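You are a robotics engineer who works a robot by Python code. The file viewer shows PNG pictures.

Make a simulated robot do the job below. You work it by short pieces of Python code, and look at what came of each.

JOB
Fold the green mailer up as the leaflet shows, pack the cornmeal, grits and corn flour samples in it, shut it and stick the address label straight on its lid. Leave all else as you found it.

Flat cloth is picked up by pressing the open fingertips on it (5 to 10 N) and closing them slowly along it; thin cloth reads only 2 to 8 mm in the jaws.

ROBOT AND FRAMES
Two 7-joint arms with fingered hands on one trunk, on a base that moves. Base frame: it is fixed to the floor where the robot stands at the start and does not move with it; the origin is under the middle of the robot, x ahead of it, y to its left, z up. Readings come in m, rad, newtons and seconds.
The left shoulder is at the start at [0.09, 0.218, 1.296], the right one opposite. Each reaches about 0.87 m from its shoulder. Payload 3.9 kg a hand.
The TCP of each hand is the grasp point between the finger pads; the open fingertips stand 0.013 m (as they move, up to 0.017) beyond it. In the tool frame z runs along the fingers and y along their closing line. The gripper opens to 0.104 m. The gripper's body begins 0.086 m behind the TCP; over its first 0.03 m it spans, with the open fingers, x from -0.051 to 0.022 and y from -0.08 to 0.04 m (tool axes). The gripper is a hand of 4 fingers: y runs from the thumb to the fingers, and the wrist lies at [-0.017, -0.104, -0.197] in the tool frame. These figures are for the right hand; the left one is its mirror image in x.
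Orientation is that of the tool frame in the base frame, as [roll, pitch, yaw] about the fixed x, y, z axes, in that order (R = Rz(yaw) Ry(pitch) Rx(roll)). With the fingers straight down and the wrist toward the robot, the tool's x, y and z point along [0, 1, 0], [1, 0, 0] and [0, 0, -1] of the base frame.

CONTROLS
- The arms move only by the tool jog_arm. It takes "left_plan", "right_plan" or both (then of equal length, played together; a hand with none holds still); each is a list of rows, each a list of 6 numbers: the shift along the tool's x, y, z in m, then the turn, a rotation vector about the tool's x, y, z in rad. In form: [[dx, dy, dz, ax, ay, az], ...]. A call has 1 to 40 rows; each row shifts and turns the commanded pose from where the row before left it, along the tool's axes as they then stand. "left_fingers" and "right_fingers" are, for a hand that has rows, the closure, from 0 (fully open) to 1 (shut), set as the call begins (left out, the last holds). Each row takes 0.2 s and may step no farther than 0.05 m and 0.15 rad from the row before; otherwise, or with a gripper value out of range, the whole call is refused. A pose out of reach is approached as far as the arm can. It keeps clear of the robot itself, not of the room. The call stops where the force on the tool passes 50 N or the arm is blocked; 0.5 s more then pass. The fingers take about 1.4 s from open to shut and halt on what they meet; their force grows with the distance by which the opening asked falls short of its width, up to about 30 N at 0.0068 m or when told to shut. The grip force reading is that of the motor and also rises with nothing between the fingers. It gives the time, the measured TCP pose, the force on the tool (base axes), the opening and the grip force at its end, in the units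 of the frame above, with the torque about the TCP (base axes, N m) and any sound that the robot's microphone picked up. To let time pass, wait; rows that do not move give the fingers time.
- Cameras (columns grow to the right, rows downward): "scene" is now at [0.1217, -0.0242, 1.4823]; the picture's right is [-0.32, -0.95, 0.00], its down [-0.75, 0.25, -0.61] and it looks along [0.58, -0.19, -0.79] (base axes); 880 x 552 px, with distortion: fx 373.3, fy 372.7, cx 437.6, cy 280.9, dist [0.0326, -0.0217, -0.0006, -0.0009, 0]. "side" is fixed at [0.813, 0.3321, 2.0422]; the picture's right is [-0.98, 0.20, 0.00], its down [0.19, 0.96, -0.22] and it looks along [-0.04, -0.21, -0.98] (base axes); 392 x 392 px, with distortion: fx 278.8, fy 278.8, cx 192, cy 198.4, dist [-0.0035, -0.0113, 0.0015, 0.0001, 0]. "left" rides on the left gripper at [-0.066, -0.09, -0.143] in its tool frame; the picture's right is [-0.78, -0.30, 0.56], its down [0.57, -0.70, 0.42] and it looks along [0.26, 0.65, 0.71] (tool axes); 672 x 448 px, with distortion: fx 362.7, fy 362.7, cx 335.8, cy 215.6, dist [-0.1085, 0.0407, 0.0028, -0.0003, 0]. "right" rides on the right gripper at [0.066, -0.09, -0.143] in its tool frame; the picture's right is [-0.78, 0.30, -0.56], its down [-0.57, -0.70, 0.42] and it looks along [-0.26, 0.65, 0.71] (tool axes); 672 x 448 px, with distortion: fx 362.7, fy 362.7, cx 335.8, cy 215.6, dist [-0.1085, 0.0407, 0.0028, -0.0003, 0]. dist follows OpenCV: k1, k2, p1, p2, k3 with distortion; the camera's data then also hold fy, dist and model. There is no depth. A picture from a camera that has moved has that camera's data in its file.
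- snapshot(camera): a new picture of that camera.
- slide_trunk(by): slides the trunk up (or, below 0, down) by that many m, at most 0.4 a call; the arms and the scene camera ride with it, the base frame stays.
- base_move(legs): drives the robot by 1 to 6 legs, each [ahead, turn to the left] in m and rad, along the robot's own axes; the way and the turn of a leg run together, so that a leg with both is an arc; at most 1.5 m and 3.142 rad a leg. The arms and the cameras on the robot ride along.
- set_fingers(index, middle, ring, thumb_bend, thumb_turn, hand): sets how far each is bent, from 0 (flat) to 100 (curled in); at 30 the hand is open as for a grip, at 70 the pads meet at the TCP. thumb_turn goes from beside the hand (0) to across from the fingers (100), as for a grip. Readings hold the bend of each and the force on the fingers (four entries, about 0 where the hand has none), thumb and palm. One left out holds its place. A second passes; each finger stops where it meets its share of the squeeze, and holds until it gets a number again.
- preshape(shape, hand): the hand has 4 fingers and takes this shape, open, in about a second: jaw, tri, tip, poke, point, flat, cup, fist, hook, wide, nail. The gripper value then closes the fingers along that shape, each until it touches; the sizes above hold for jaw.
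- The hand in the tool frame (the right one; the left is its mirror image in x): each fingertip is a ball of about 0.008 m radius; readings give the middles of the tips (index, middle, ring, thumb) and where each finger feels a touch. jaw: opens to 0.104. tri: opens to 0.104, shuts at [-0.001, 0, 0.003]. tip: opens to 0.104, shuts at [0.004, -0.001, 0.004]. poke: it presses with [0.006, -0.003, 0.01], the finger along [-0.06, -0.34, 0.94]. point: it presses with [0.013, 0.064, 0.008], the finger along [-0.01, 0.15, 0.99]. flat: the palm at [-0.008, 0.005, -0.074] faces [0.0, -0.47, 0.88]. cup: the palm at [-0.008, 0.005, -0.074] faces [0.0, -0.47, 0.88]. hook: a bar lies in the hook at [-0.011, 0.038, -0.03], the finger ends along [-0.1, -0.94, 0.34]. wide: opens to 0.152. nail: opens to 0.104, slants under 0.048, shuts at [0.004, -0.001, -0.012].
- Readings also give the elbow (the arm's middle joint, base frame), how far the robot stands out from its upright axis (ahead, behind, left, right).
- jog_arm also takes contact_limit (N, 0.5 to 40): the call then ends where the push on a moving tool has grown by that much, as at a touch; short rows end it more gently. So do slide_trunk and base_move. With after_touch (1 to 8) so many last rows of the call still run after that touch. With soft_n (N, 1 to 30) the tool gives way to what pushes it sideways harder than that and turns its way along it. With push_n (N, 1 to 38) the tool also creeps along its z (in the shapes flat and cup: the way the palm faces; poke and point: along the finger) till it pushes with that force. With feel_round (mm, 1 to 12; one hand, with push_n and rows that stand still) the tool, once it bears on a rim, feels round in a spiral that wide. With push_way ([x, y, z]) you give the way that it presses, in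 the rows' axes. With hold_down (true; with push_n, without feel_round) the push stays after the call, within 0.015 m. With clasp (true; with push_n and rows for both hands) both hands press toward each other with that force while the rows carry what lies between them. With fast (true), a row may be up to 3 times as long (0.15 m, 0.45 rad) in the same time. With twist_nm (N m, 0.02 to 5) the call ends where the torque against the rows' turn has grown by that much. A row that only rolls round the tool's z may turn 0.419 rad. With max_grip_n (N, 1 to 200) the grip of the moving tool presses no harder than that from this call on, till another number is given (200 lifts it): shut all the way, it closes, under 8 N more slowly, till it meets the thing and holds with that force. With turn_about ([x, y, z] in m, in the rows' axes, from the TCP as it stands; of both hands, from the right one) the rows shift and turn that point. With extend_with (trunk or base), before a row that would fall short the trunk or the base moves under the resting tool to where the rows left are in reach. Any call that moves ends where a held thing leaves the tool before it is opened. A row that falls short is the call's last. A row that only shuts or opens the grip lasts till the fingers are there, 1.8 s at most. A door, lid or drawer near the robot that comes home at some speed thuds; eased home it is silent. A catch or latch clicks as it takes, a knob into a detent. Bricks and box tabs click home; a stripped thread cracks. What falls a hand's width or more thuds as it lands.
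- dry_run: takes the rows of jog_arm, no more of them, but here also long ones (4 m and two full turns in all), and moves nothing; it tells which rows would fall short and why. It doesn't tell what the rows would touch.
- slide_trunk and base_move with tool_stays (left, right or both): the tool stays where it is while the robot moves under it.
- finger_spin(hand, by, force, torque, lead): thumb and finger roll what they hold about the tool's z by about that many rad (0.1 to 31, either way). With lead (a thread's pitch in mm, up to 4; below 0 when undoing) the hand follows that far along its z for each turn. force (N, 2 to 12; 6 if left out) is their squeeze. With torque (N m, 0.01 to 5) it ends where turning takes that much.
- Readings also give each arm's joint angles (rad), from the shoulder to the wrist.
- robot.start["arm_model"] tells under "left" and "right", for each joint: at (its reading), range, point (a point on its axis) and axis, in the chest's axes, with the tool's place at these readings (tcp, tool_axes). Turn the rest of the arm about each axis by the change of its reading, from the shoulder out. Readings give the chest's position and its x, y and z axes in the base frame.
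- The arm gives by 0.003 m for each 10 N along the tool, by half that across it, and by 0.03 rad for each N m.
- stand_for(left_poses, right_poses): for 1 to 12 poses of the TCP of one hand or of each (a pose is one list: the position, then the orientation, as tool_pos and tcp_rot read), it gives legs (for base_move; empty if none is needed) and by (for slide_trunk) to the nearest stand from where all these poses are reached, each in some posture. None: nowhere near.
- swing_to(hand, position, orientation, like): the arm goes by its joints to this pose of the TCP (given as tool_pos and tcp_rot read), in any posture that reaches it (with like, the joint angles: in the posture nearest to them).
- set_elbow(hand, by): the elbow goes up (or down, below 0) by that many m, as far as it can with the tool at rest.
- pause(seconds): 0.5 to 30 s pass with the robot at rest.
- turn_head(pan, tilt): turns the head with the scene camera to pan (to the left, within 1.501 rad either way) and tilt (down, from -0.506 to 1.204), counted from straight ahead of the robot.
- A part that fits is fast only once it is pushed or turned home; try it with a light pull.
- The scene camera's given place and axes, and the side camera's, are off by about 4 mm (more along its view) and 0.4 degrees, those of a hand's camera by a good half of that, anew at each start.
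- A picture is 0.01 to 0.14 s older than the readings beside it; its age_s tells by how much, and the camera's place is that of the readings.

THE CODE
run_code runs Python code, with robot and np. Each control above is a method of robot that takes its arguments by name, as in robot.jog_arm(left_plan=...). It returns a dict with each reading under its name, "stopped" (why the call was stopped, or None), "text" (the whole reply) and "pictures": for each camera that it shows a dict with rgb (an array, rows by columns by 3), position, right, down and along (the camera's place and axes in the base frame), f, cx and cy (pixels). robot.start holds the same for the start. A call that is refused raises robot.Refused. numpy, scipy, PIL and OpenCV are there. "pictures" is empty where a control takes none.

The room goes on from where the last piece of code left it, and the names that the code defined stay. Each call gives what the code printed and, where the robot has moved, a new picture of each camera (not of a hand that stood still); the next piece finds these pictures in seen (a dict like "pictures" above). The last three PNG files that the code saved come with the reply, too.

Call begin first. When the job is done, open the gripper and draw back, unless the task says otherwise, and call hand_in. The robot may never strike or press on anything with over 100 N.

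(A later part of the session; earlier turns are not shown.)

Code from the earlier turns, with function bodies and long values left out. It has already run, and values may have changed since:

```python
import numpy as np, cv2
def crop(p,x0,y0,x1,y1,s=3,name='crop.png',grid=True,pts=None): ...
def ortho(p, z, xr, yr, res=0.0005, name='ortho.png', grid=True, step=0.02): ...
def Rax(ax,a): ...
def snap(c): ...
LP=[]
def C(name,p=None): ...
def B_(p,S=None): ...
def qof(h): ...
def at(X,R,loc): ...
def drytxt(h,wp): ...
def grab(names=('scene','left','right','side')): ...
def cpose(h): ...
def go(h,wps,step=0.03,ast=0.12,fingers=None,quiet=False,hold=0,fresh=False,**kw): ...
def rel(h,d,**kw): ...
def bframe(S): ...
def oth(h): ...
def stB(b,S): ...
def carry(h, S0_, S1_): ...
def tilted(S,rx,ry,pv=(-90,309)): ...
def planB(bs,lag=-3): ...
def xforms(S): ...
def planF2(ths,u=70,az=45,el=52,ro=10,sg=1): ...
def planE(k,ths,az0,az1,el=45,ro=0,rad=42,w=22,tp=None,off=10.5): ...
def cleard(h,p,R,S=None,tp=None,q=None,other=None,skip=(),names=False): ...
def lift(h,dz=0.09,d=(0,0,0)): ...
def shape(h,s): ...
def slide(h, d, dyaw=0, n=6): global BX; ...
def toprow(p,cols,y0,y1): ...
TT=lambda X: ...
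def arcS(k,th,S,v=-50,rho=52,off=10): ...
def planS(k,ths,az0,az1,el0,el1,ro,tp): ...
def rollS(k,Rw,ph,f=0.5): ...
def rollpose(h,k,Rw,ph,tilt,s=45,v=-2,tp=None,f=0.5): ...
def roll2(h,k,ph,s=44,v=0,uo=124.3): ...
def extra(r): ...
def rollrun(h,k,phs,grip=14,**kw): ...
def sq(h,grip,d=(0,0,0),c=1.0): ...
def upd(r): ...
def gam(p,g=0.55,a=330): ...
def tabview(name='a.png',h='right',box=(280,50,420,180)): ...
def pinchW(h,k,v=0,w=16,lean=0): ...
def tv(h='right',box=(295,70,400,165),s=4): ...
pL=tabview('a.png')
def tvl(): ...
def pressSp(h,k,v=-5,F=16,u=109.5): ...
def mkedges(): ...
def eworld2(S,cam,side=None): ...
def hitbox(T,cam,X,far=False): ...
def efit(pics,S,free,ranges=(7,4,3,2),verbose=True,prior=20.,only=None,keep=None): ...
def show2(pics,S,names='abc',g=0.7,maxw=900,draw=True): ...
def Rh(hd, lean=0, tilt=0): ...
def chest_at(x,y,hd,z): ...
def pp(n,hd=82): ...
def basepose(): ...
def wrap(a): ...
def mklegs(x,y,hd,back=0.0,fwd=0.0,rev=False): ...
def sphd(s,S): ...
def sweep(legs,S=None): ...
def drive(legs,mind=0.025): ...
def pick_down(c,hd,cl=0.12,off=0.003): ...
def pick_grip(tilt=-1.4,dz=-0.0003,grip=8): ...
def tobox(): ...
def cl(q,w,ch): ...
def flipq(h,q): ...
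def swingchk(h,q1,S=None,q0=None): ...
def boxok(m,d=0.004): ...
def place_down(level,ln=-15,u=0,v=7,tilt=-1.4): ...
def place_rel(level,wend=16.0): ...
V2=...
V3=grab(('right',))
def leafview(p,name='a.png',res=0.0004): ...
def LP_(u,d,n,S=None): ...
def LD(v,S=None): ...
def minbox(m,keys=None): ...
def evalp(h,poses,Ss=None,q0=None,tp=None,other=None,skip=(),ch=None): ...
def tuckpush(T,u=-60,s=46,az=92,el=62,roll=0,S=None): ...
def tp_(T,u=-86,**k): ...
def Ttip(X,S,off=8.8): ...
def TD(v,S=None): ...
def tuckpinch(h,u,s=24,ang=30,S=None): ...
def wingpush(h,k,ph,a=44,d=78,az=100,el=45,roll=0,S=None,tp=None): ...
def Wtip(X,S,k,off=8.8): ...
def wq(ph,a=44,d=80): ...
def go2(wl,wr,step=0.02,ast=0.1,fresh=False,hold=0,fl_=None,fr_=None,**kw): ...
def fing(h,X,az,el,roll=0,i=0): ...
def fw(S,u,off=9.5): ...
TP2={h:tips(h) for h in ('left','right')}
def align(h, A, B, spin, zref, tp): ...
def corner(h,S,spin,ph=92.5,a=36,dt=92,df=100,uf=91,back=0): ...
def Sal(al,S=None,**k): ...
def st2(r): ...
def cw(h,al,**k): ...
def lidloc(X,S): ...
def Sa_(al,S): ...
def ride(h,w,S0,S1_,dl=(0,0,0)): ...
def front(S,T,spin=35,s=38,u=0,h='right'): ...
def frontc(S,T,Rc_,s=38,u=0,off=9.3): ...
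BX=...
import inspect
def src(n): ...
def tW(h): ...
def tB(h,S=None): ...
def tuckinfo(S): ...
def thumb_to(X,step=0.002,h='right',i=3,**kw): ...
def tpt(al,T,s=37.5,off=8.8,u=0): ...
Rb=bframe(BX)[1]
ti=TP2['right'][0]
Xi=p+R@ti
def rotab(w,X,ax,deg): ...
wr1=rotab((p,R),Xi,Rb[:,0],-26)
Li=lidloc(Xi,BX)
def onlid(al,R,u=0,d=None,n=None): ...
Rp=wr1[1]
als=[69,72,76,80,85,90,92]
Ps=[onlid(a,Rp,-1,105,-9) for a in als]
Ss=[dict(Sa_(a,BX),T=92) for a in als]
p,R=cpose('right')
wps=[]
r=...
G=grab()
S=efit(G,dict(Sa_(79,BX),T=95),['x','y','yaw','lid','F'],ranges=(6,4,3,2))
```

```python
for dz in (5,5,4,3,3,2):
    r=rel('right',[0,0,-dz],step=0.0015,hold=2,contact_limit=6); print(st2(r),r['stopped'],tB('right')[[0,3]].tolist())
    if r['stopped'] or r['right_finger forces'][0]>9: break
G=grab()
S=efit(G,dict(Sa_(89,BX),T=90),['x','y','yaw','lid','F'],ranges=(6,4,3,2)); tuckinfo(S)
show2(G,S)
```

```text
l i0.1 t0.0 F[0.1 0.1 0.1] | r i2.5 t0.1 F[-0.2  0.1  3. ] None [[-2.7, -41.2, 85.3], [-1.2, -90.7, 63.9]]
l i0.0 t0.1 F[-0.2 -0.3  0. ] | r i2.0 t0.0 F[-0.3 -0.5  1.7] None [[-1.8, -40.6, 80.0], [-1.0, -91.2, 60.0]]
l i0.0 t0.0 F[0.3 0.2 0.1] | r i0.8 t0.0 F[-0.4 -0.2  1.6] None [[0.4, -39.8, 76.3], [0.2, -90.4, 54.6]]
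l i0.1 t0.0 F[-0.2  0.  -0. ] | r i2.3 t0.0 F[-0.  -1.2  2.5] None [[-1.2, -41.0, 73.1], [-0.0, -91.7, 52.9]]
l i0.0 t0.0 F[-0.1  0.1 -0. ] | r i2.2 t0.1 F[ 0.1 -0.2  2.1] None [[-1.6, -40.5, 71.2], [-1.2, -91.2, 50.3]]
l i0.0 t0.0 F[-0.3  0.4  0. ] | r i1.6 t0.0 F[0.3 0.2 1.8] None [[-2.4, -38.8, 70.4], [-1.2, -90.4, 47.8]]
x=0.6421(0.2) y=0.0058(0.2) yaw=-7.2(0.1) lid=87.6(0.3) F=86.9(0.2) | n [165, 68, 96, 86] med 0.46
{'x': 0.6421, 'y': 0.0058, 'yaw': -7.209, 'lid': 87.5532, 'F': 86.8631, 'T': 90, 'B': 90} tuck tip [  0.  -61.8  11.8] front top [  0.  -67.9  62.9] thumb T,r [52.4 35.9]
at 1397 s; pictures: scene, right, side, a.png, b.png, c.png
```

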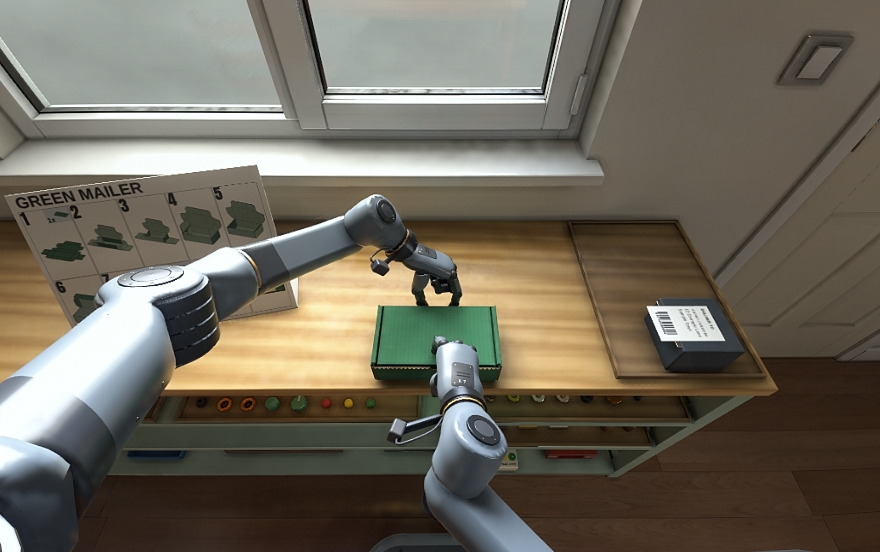

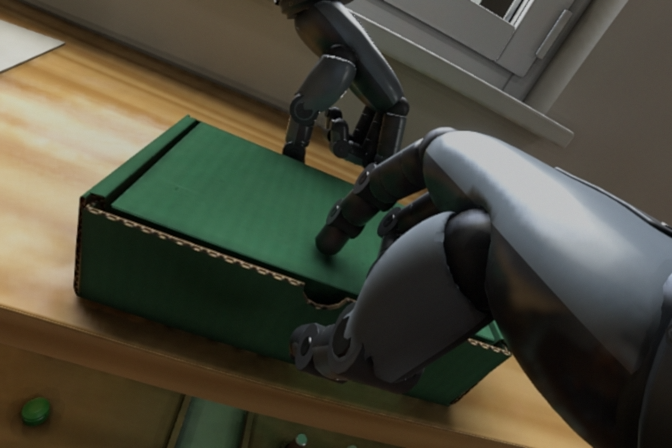

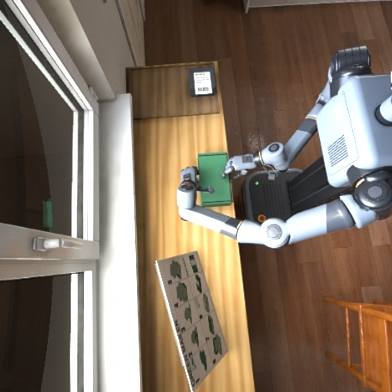

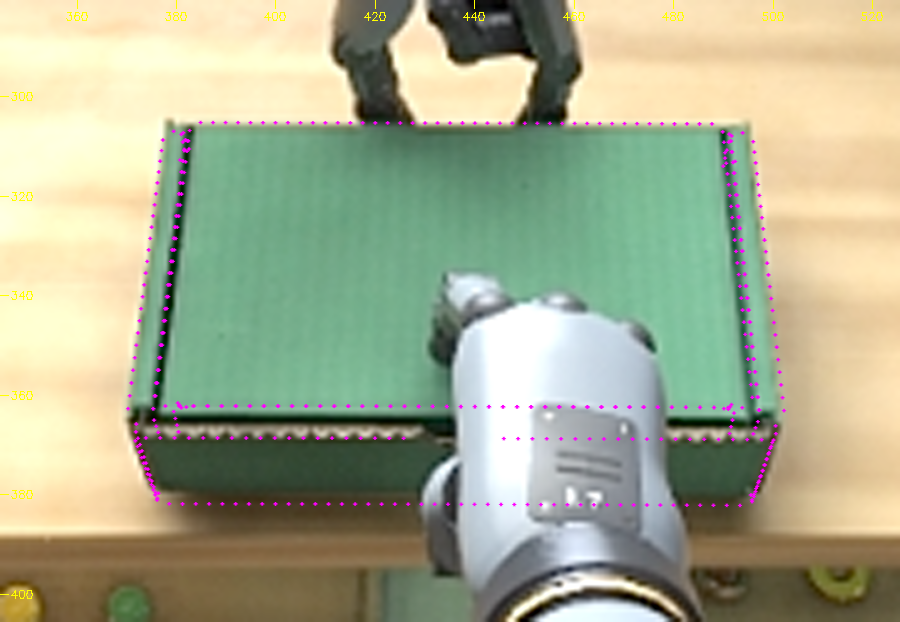

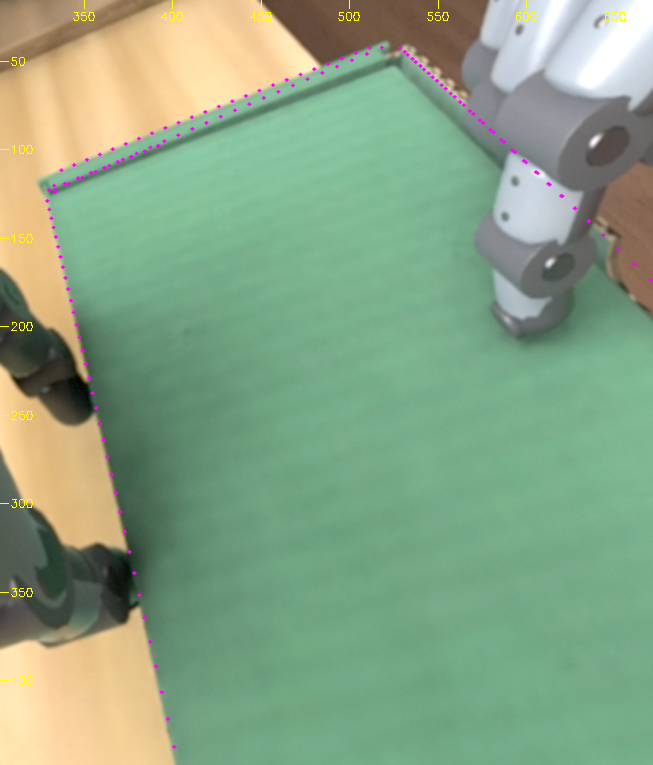

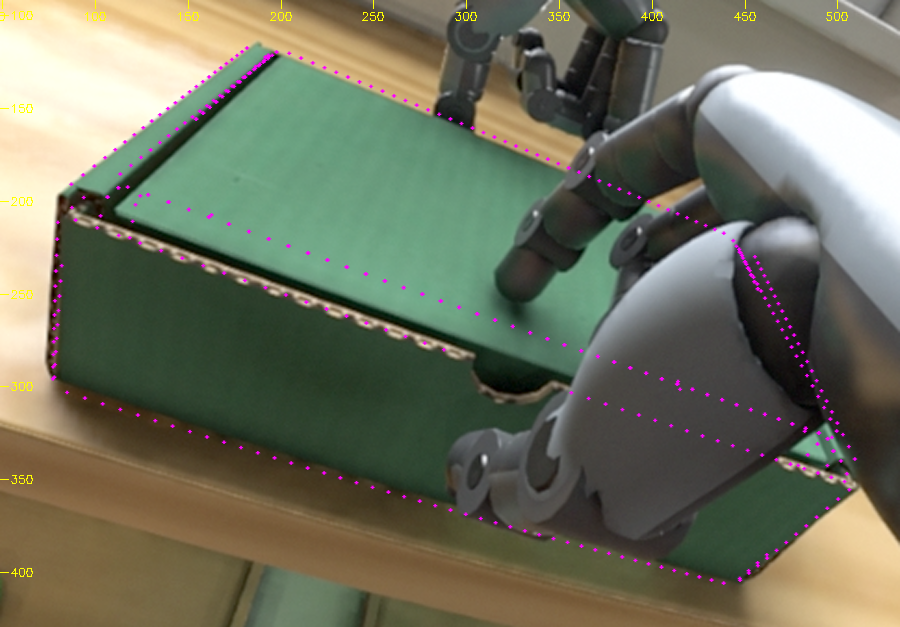

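```python
for dz in (1.5,1.5,1.5,1.5):
    r=rel('right',[0,0,-dz],step=0.001,hold=3,contact_limit=4); print(st2(r),r['stopped'],tB('right')[[0,3]].tolist())
    if r['stopped'] or r['right_finger forces'][0]>4.5: break
r=upd(robot.pause(seconds=2)); print(st2(r))
for dz in (2,2,2,2,3,4,6):
    r=rel('right',[0,0,dz],step=0.001,hold=3); print(st2(r),r['stopped'],tB('right')[[0,3]].tolist())
G=grab()
show2(G,dict(Sa_(90,BX),T=90),draw=False)
```

```text
l i0.0 t0.0 F[-0.4  0.1  0. ] | r i2.1 t0.0 F[-0.5  0.5  1.9] None [[-1.6, -39.4, 67.6], [0.2, -90.0, 46.1]]
l i0.0 t0.1 F[-0.1  0.1  0.1] | r i3.6 t0.1 F[-0.3 -0.   3.8] None [[-2.5, -39.8, 66.6], [-0.9, -90.4, 45.0]]
l i0.0 t0.1 F[0.  0.2 0. ] | r i1.9 t0.0 F[ 0.2 -0.9  5.6] stopped in row 5 (right hand): the force on the tool changed by as much as was asked; the commanded pose now lies on the row's line, as far along as the tool got [[-1.1, -39.6, 67.0], [-0.8, -90.1, 45.4]]
l i0.0 t0.0 F[ 0.  -0.2 -0. ] | r i1.5 t0.1 F[0.  0.1 2. ]
l i0.1 t0.0 F[0.3 0.  0.3] | r i0.0 t0.1 F[-0.1 -0.3  0.2] None [[-2.9, -39.2, 67.0], [-1.8, -90.2, 45.6]]
l i0.1 t0.0 F[-0.4 -0.1 -0.1] | r i0.0 t0.0 F[-0.1  0.2 -0.1] None [[-3.3, -37.8, 70.5], [-2.2, -88.8, 49.1]]
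l i0.0 t0.0 F[-0.2  0.1 -0.1] | r i0.0 t0.0 F[ 0.2 -0.2 -0.1] None [[-2.0, -38.2, 72.5], [-0.9, -89.2, 51.1]]
l i0.1 t0.0 F[-0.   0.3 -0.2] | r i0.1 t0.0 F[ 0.4 -0.   0. ] None [[-3.0, -38.7, 74.6], [-1.9, -89.7, 53.2]]
l i0.1 t0.0 F[-0.3  0.3 -0.2] | r i0.0 t0.1 F[-0.2 -0.1  0.3] None [[-1.3, -38.8, 77.6], [-0.1, -89.8, 56.2]]
l i0.1 t0.1 F[ 0.2 -0.2  0.1] | r i0.1 t0.1 F[0.4 0.5 0.1] None [[-2.3, -39.3, 81.3], [-1.1, -90.2, 59.9]]
l i0.0 t0.0 F[ 0.2 -0.1 -0.2] | r i0.0 t0.0 F[ 0.1  0.2 -0.2] None [[-1.3, -37.9, 87.2], [-0.1, -88.9, 65.8]]
at 1412 s; pictures: scene, right, side, a.png, b.png, c.png
```

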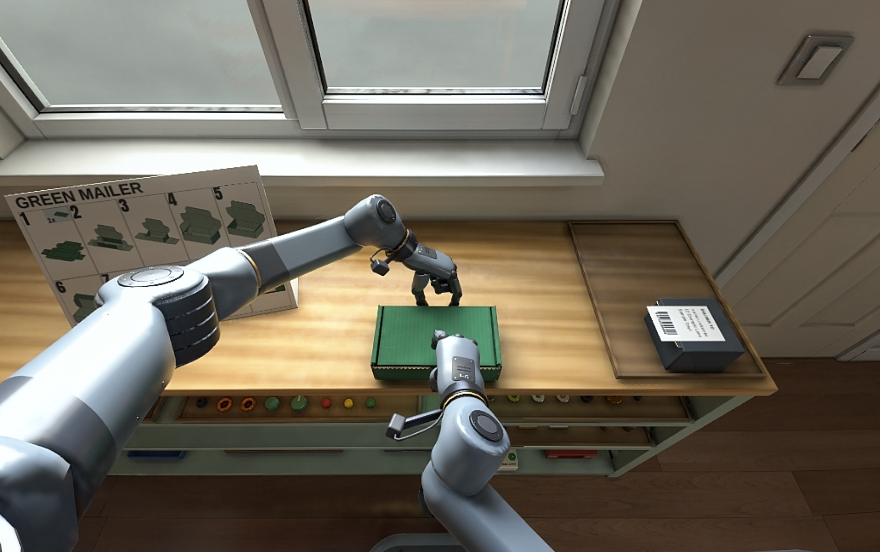

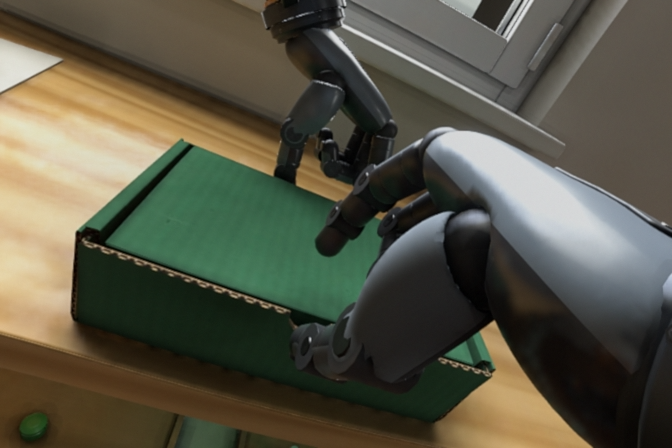

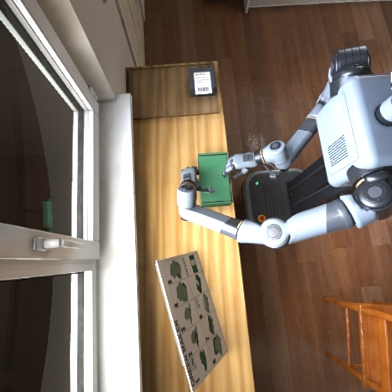

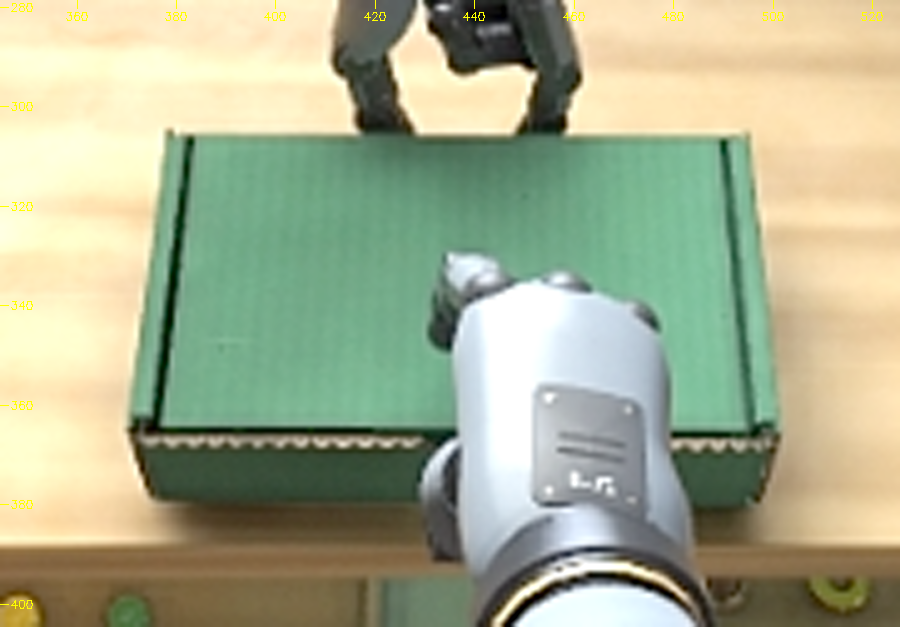

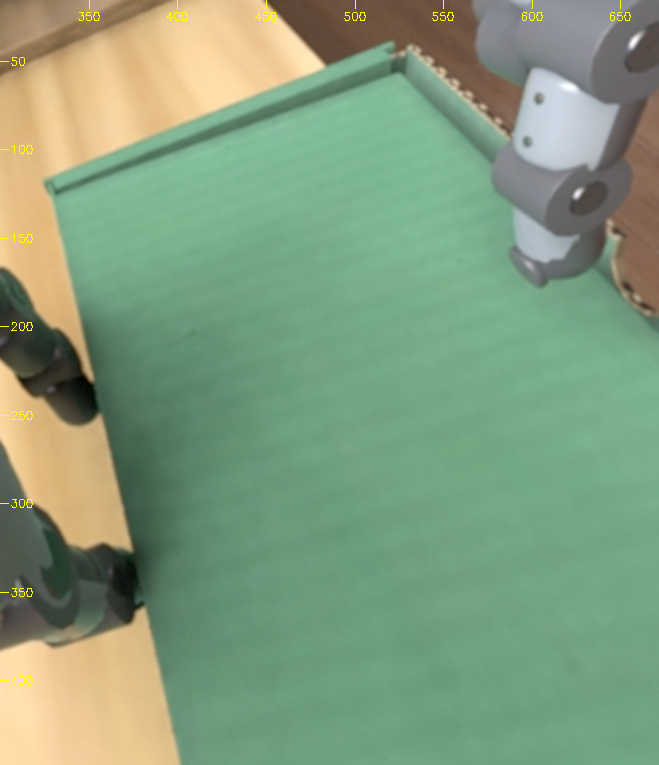

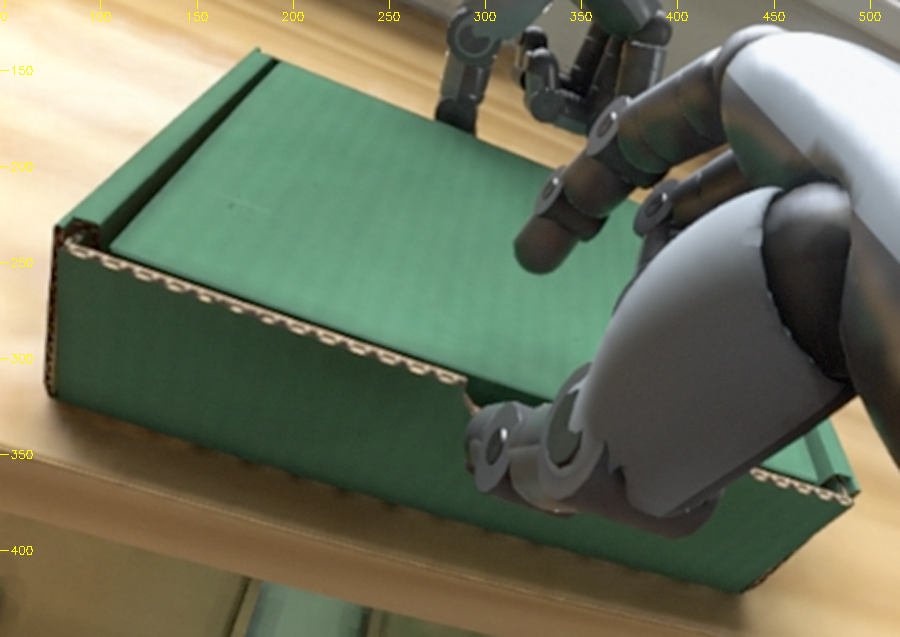

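```python
BX.update(x=0.6421,y=0.0059,yaw=-7.3,lid=92.7,T=87,F=86)
Rb=bframe(BX)[1]
r=rel('left',[0,12,5],step=0.005); 
r=rel('left',[-5,10,70],step=0.015); print(st2(r),r['stopped'])
r=rel('right',[0,-15,20],step=0.008); r=rel('right',[40,-10,70],step=0.02); print(st2(r),r['stopped'])
r=rel('left',[-60,-110,50],step=0.02); print(st2(r),r['stopped'],qof('left').round(2))
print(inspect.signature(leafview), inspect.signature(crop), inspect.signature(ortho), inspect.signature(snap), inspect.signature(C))
G=grab()
show2(G,BX)
```

```text
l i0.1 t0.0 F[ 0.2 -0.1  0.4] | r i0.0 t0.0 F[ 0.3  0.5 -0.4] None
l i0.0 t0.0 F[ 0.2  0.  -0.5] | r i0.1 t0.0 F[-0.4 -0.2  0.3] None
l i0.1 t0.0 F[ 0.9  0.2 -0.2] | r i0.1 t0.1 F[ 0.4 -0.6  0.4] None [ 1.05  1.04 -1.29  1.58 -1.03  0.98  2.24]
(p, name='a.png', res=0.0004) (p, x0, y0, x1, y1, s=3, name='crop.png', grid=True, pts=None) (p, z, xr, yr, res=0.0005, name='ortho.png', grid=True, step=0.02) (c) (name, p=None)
at 1419 s; pictures: scene, right, left, side, a.png, b.png, c.png
```

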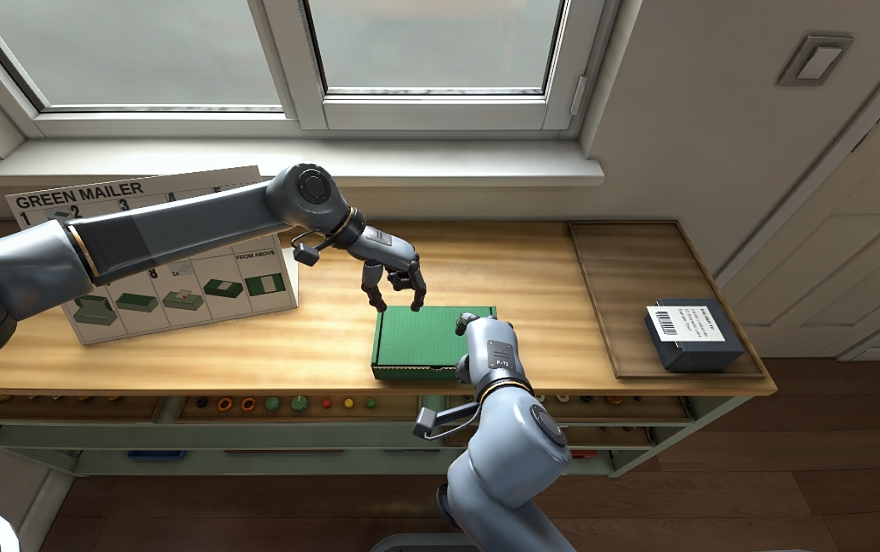

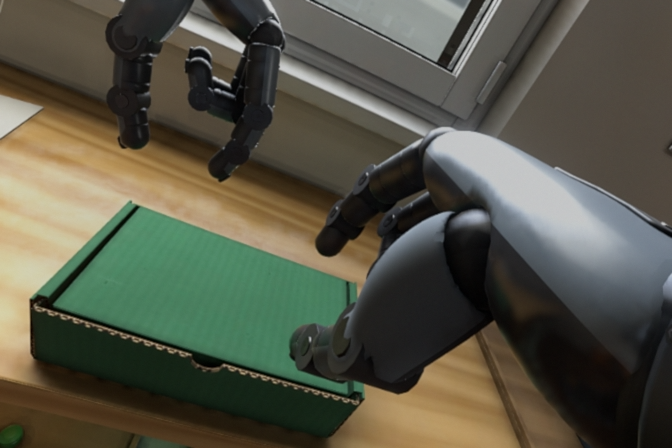

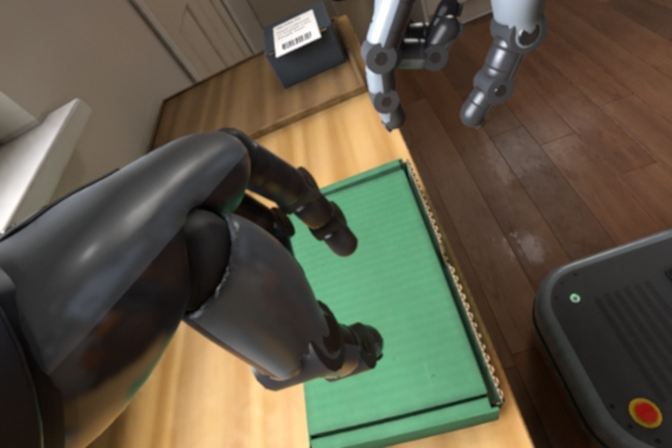

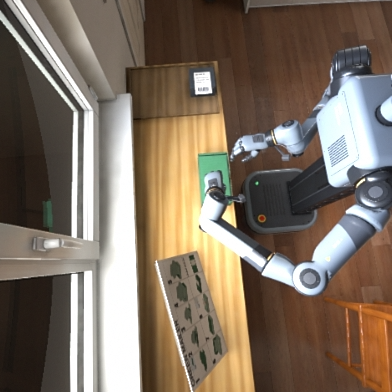

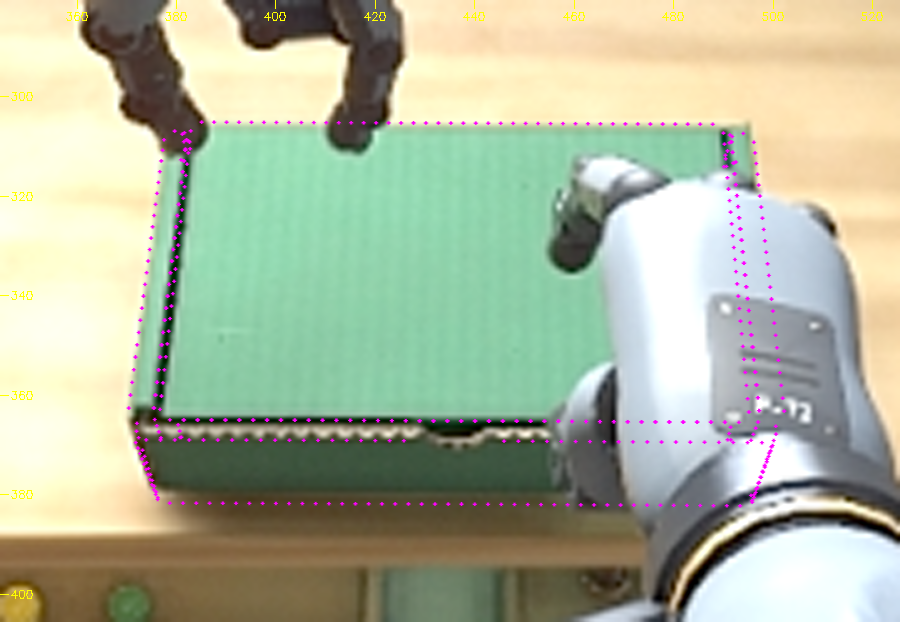

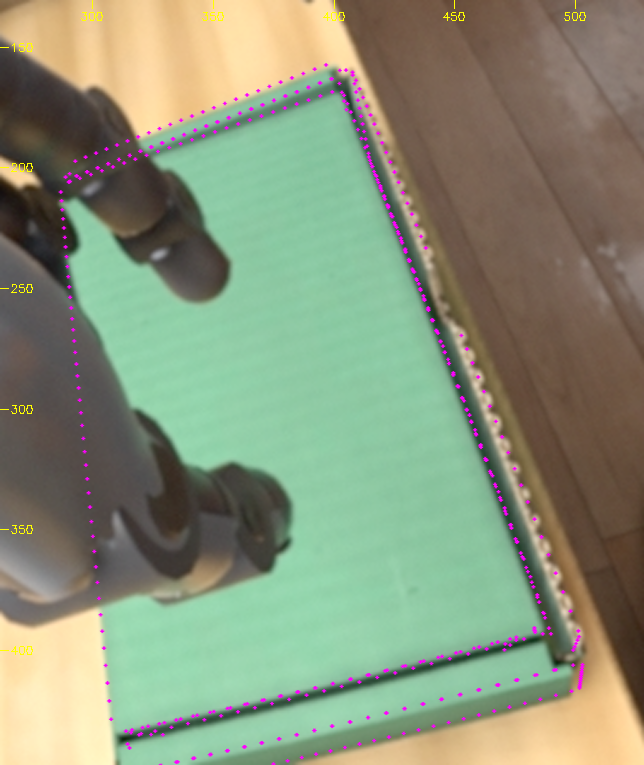

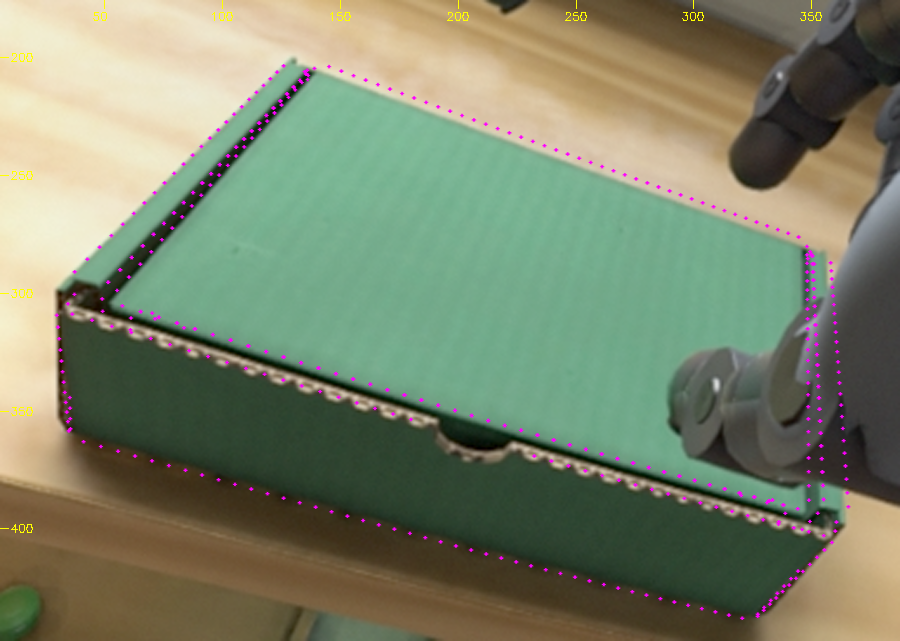

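```python
import os,glob
print(os.getcwd(), sorted(glob.glob('*.png'))[:50])
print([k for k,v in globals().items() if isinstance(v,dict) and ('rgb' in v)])
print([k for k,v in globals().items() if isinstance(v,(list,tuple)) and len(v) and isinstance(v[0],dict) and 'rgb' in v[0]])
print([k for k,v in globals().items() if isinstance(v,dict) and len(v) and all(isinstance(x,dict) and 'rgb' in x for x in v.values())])
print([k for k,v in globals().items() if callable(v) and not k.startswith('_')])
```

```text
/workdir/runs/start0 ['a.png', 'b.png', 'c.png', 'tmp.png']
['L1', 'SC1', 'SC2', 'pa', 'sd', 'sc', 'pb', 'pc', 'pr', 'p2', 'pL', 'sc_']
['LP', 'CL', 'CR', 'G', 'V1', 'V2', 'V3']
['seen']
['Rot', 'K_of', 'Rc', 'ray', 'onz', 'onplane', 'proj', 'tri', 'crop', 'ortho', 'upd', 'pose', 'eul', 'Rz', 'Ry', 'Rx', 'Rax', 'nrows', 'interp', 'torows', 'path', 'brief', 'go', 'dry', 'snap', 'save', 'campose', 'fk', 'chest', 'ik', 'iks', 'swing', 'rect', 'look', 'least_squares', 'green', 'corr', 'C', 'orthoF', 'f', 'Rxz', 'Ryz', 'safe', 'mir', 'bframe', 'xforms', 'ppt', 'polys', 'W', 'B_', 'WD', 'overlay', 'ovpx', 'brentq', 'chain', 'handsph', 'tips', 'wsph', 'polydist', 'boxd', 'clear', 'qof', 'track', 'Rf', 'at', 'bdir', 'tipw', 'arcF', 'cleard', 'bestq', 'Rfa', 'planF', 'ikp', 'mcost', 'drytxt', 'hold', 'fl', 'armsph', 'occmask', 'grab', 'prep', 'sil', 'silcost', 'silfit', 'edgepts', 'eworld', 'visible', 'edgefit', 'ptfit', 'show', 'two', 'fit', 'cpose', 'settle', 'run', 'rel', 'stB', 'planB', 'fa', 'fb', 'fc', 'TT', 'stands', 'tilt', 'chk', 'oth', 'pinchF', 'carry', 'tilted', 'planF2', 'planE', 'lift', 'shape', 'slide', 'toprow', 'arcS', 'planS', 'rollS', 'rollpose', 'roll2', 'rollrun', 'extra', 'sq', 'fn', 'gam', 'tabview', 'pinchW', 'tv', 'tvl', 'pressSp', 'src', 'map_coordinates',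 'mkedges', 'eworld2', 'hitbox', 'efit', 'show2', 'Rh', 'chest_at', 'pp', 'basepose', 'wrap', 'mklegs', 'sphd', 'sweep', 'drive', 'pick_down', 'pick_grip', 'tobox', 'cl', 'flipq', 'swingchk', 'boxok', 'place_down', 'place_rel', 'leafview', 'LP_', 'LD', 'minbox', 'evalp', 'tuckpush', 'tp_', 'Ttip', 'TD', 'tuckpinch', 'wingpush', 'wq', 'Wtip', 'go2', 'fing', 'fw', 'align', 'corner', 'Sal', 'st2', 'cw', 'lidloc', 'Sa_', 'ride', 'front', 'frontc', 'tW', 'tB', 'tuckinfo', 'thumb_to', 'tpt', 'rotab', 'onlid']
at 1419 s; pictures: none, as the robot has not moved
```

```python
from PIL import Image
for n in ['V1','V2','V3','LP','CL','CR']:
    v=globals()[n]; print(n,len(v),[ (p['rgb'].shape,np.round(p['position'],2).tolist()) for p in v][:6])
for n in ['L1','pa','pb','pc','pr','p2','pL','sc_']:
    p=globals()[n]; print(n,p['rgb'].shape,np.round(p['position'],2),np.round(p['along'],2))
leafview(pL,'a.png')
Image.fromarray(pL['rgb']).save('b.png')
```

```text
V1 4 [((552, 880, 3), [0.31, -0.26, 1.44]), ((448, 672, 3), [0.26, 0.17, 1.11]), ((448, 672, 3), [0.68, -0.62, 1.1]), ((392, 392, 3), [0.81, 0.33, 2.05])]
V2 4 [((552, 880, 3), [0.31, -0.22, 1.44]), ((448, 672, 3), [0.26, 0.17, 1.11]), ((448, 672, 3), [0.74, -0.45, 1.07]), ((392, 392, 3), [0.81, 0.33, 2.05])]
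V3 1 [((448, 672, 3), [0.78, -0.67, 1.03])]
LP 3 [((448, 672, 3), [0.52, 0.64, 1.13]), ((448, 672, 3), [0.56, 0.52, 1.12]), ((448, 672, 3), [0.57, 0.42, 1.09])]
CL 5 [((448, 672, 3), [0.52, 0.12, 1.22]), ((448, 672, 3), [0.56, 0.12, 1.07]), ((448, 672, 3), [0.5, -0.08, 1.1]), ((448, 672, 3), [0.62, -0.02, 1.12]), ((448, 672, 3), [0.51, -0.05, 1.25])]
CR 6 [((448, 672, 3), [0.52, -0.25, 1.22]), ((448, 672, 3), [0.51, -0.19, 1.14]), ((448, 672, 3), [0.51, -0.19, 1.15]), ((448, 672, 3), [0.55, -0.42, 1.2]), ((448, 672, 3), [0.39, -0.29, 1.22]), ((448, 672, 3), [0.38, -0.33, 1.23])]
L1 (448, 672, 3) [0.45 0.52 1.12] [ 0.75  0.29 -0.59]
pa (448, 672, 3) [ 0.55 -0.42  1.2 ] [ 0.36 -0.38 -0.85]
pb (552, 880, 3) [ 0.12 -0.01  1.49] [ 0.58 -0.06 -0.81]
pc (448, 672, 3) [ 0.38 -0.33  1.23] [ 0.65 -0.26 -0.71]
pr (448, 672, 3) [ 0.56 -0.08  0.94] [ 0.48  0.61 -0.63]
p2 (448, 672, 3) [ 0.56 -0.1   0.95] [ 0.49  0.57 -0.66]
pL (448, 672, 3) [ 0.56 -0.1   0.95] [ 0.49  0.57 -0.66]
sc_ (552, 880, 3) [ 0.31 -0.22  1.44] [ 0.58  0.24 -0.78]
at 1419 s; pictures: a.png, b.png
```

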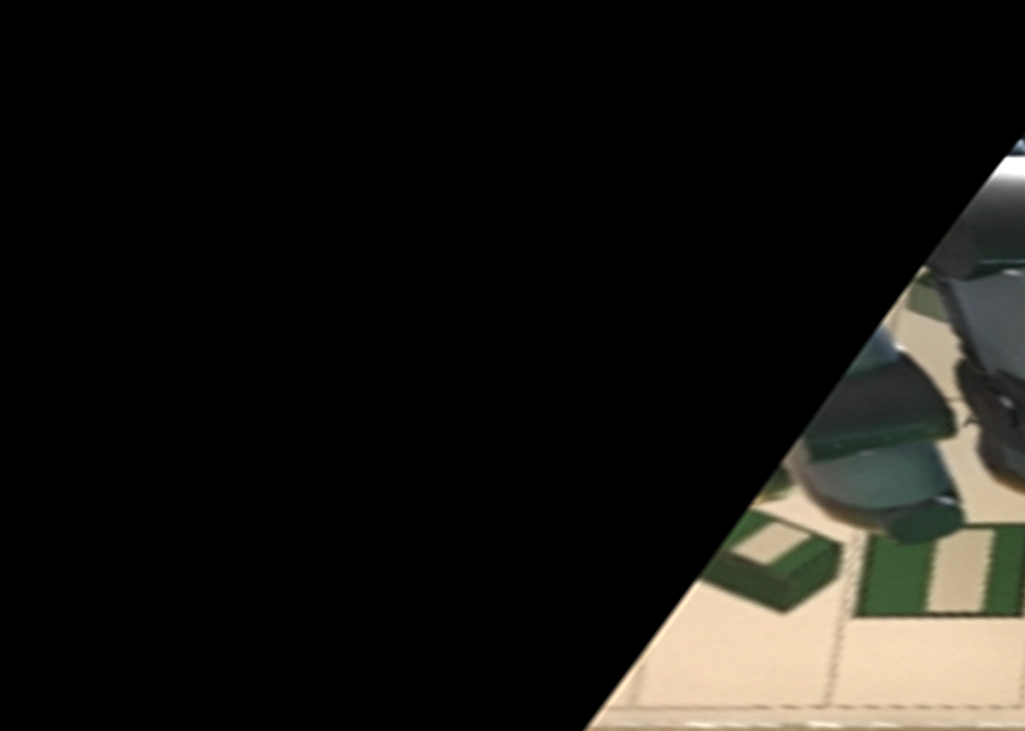

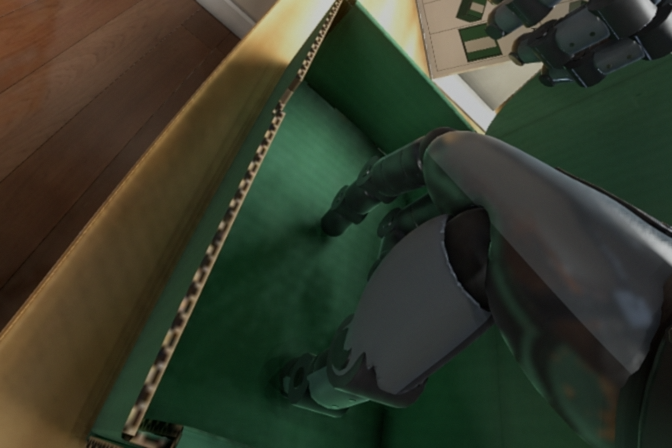

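```python
leafview(LP[2],'a.png',res=0.0003)
ims=[Image.fromarray(p['rgb']).resize((1008,672),Image.LANCZOS) for p in (V3[0],V2[2])]
ims[0].save('b.png'); ims[1].save('c.png')
```

```text
at 1419 s; pictures: a.png, b.png, c.png
```

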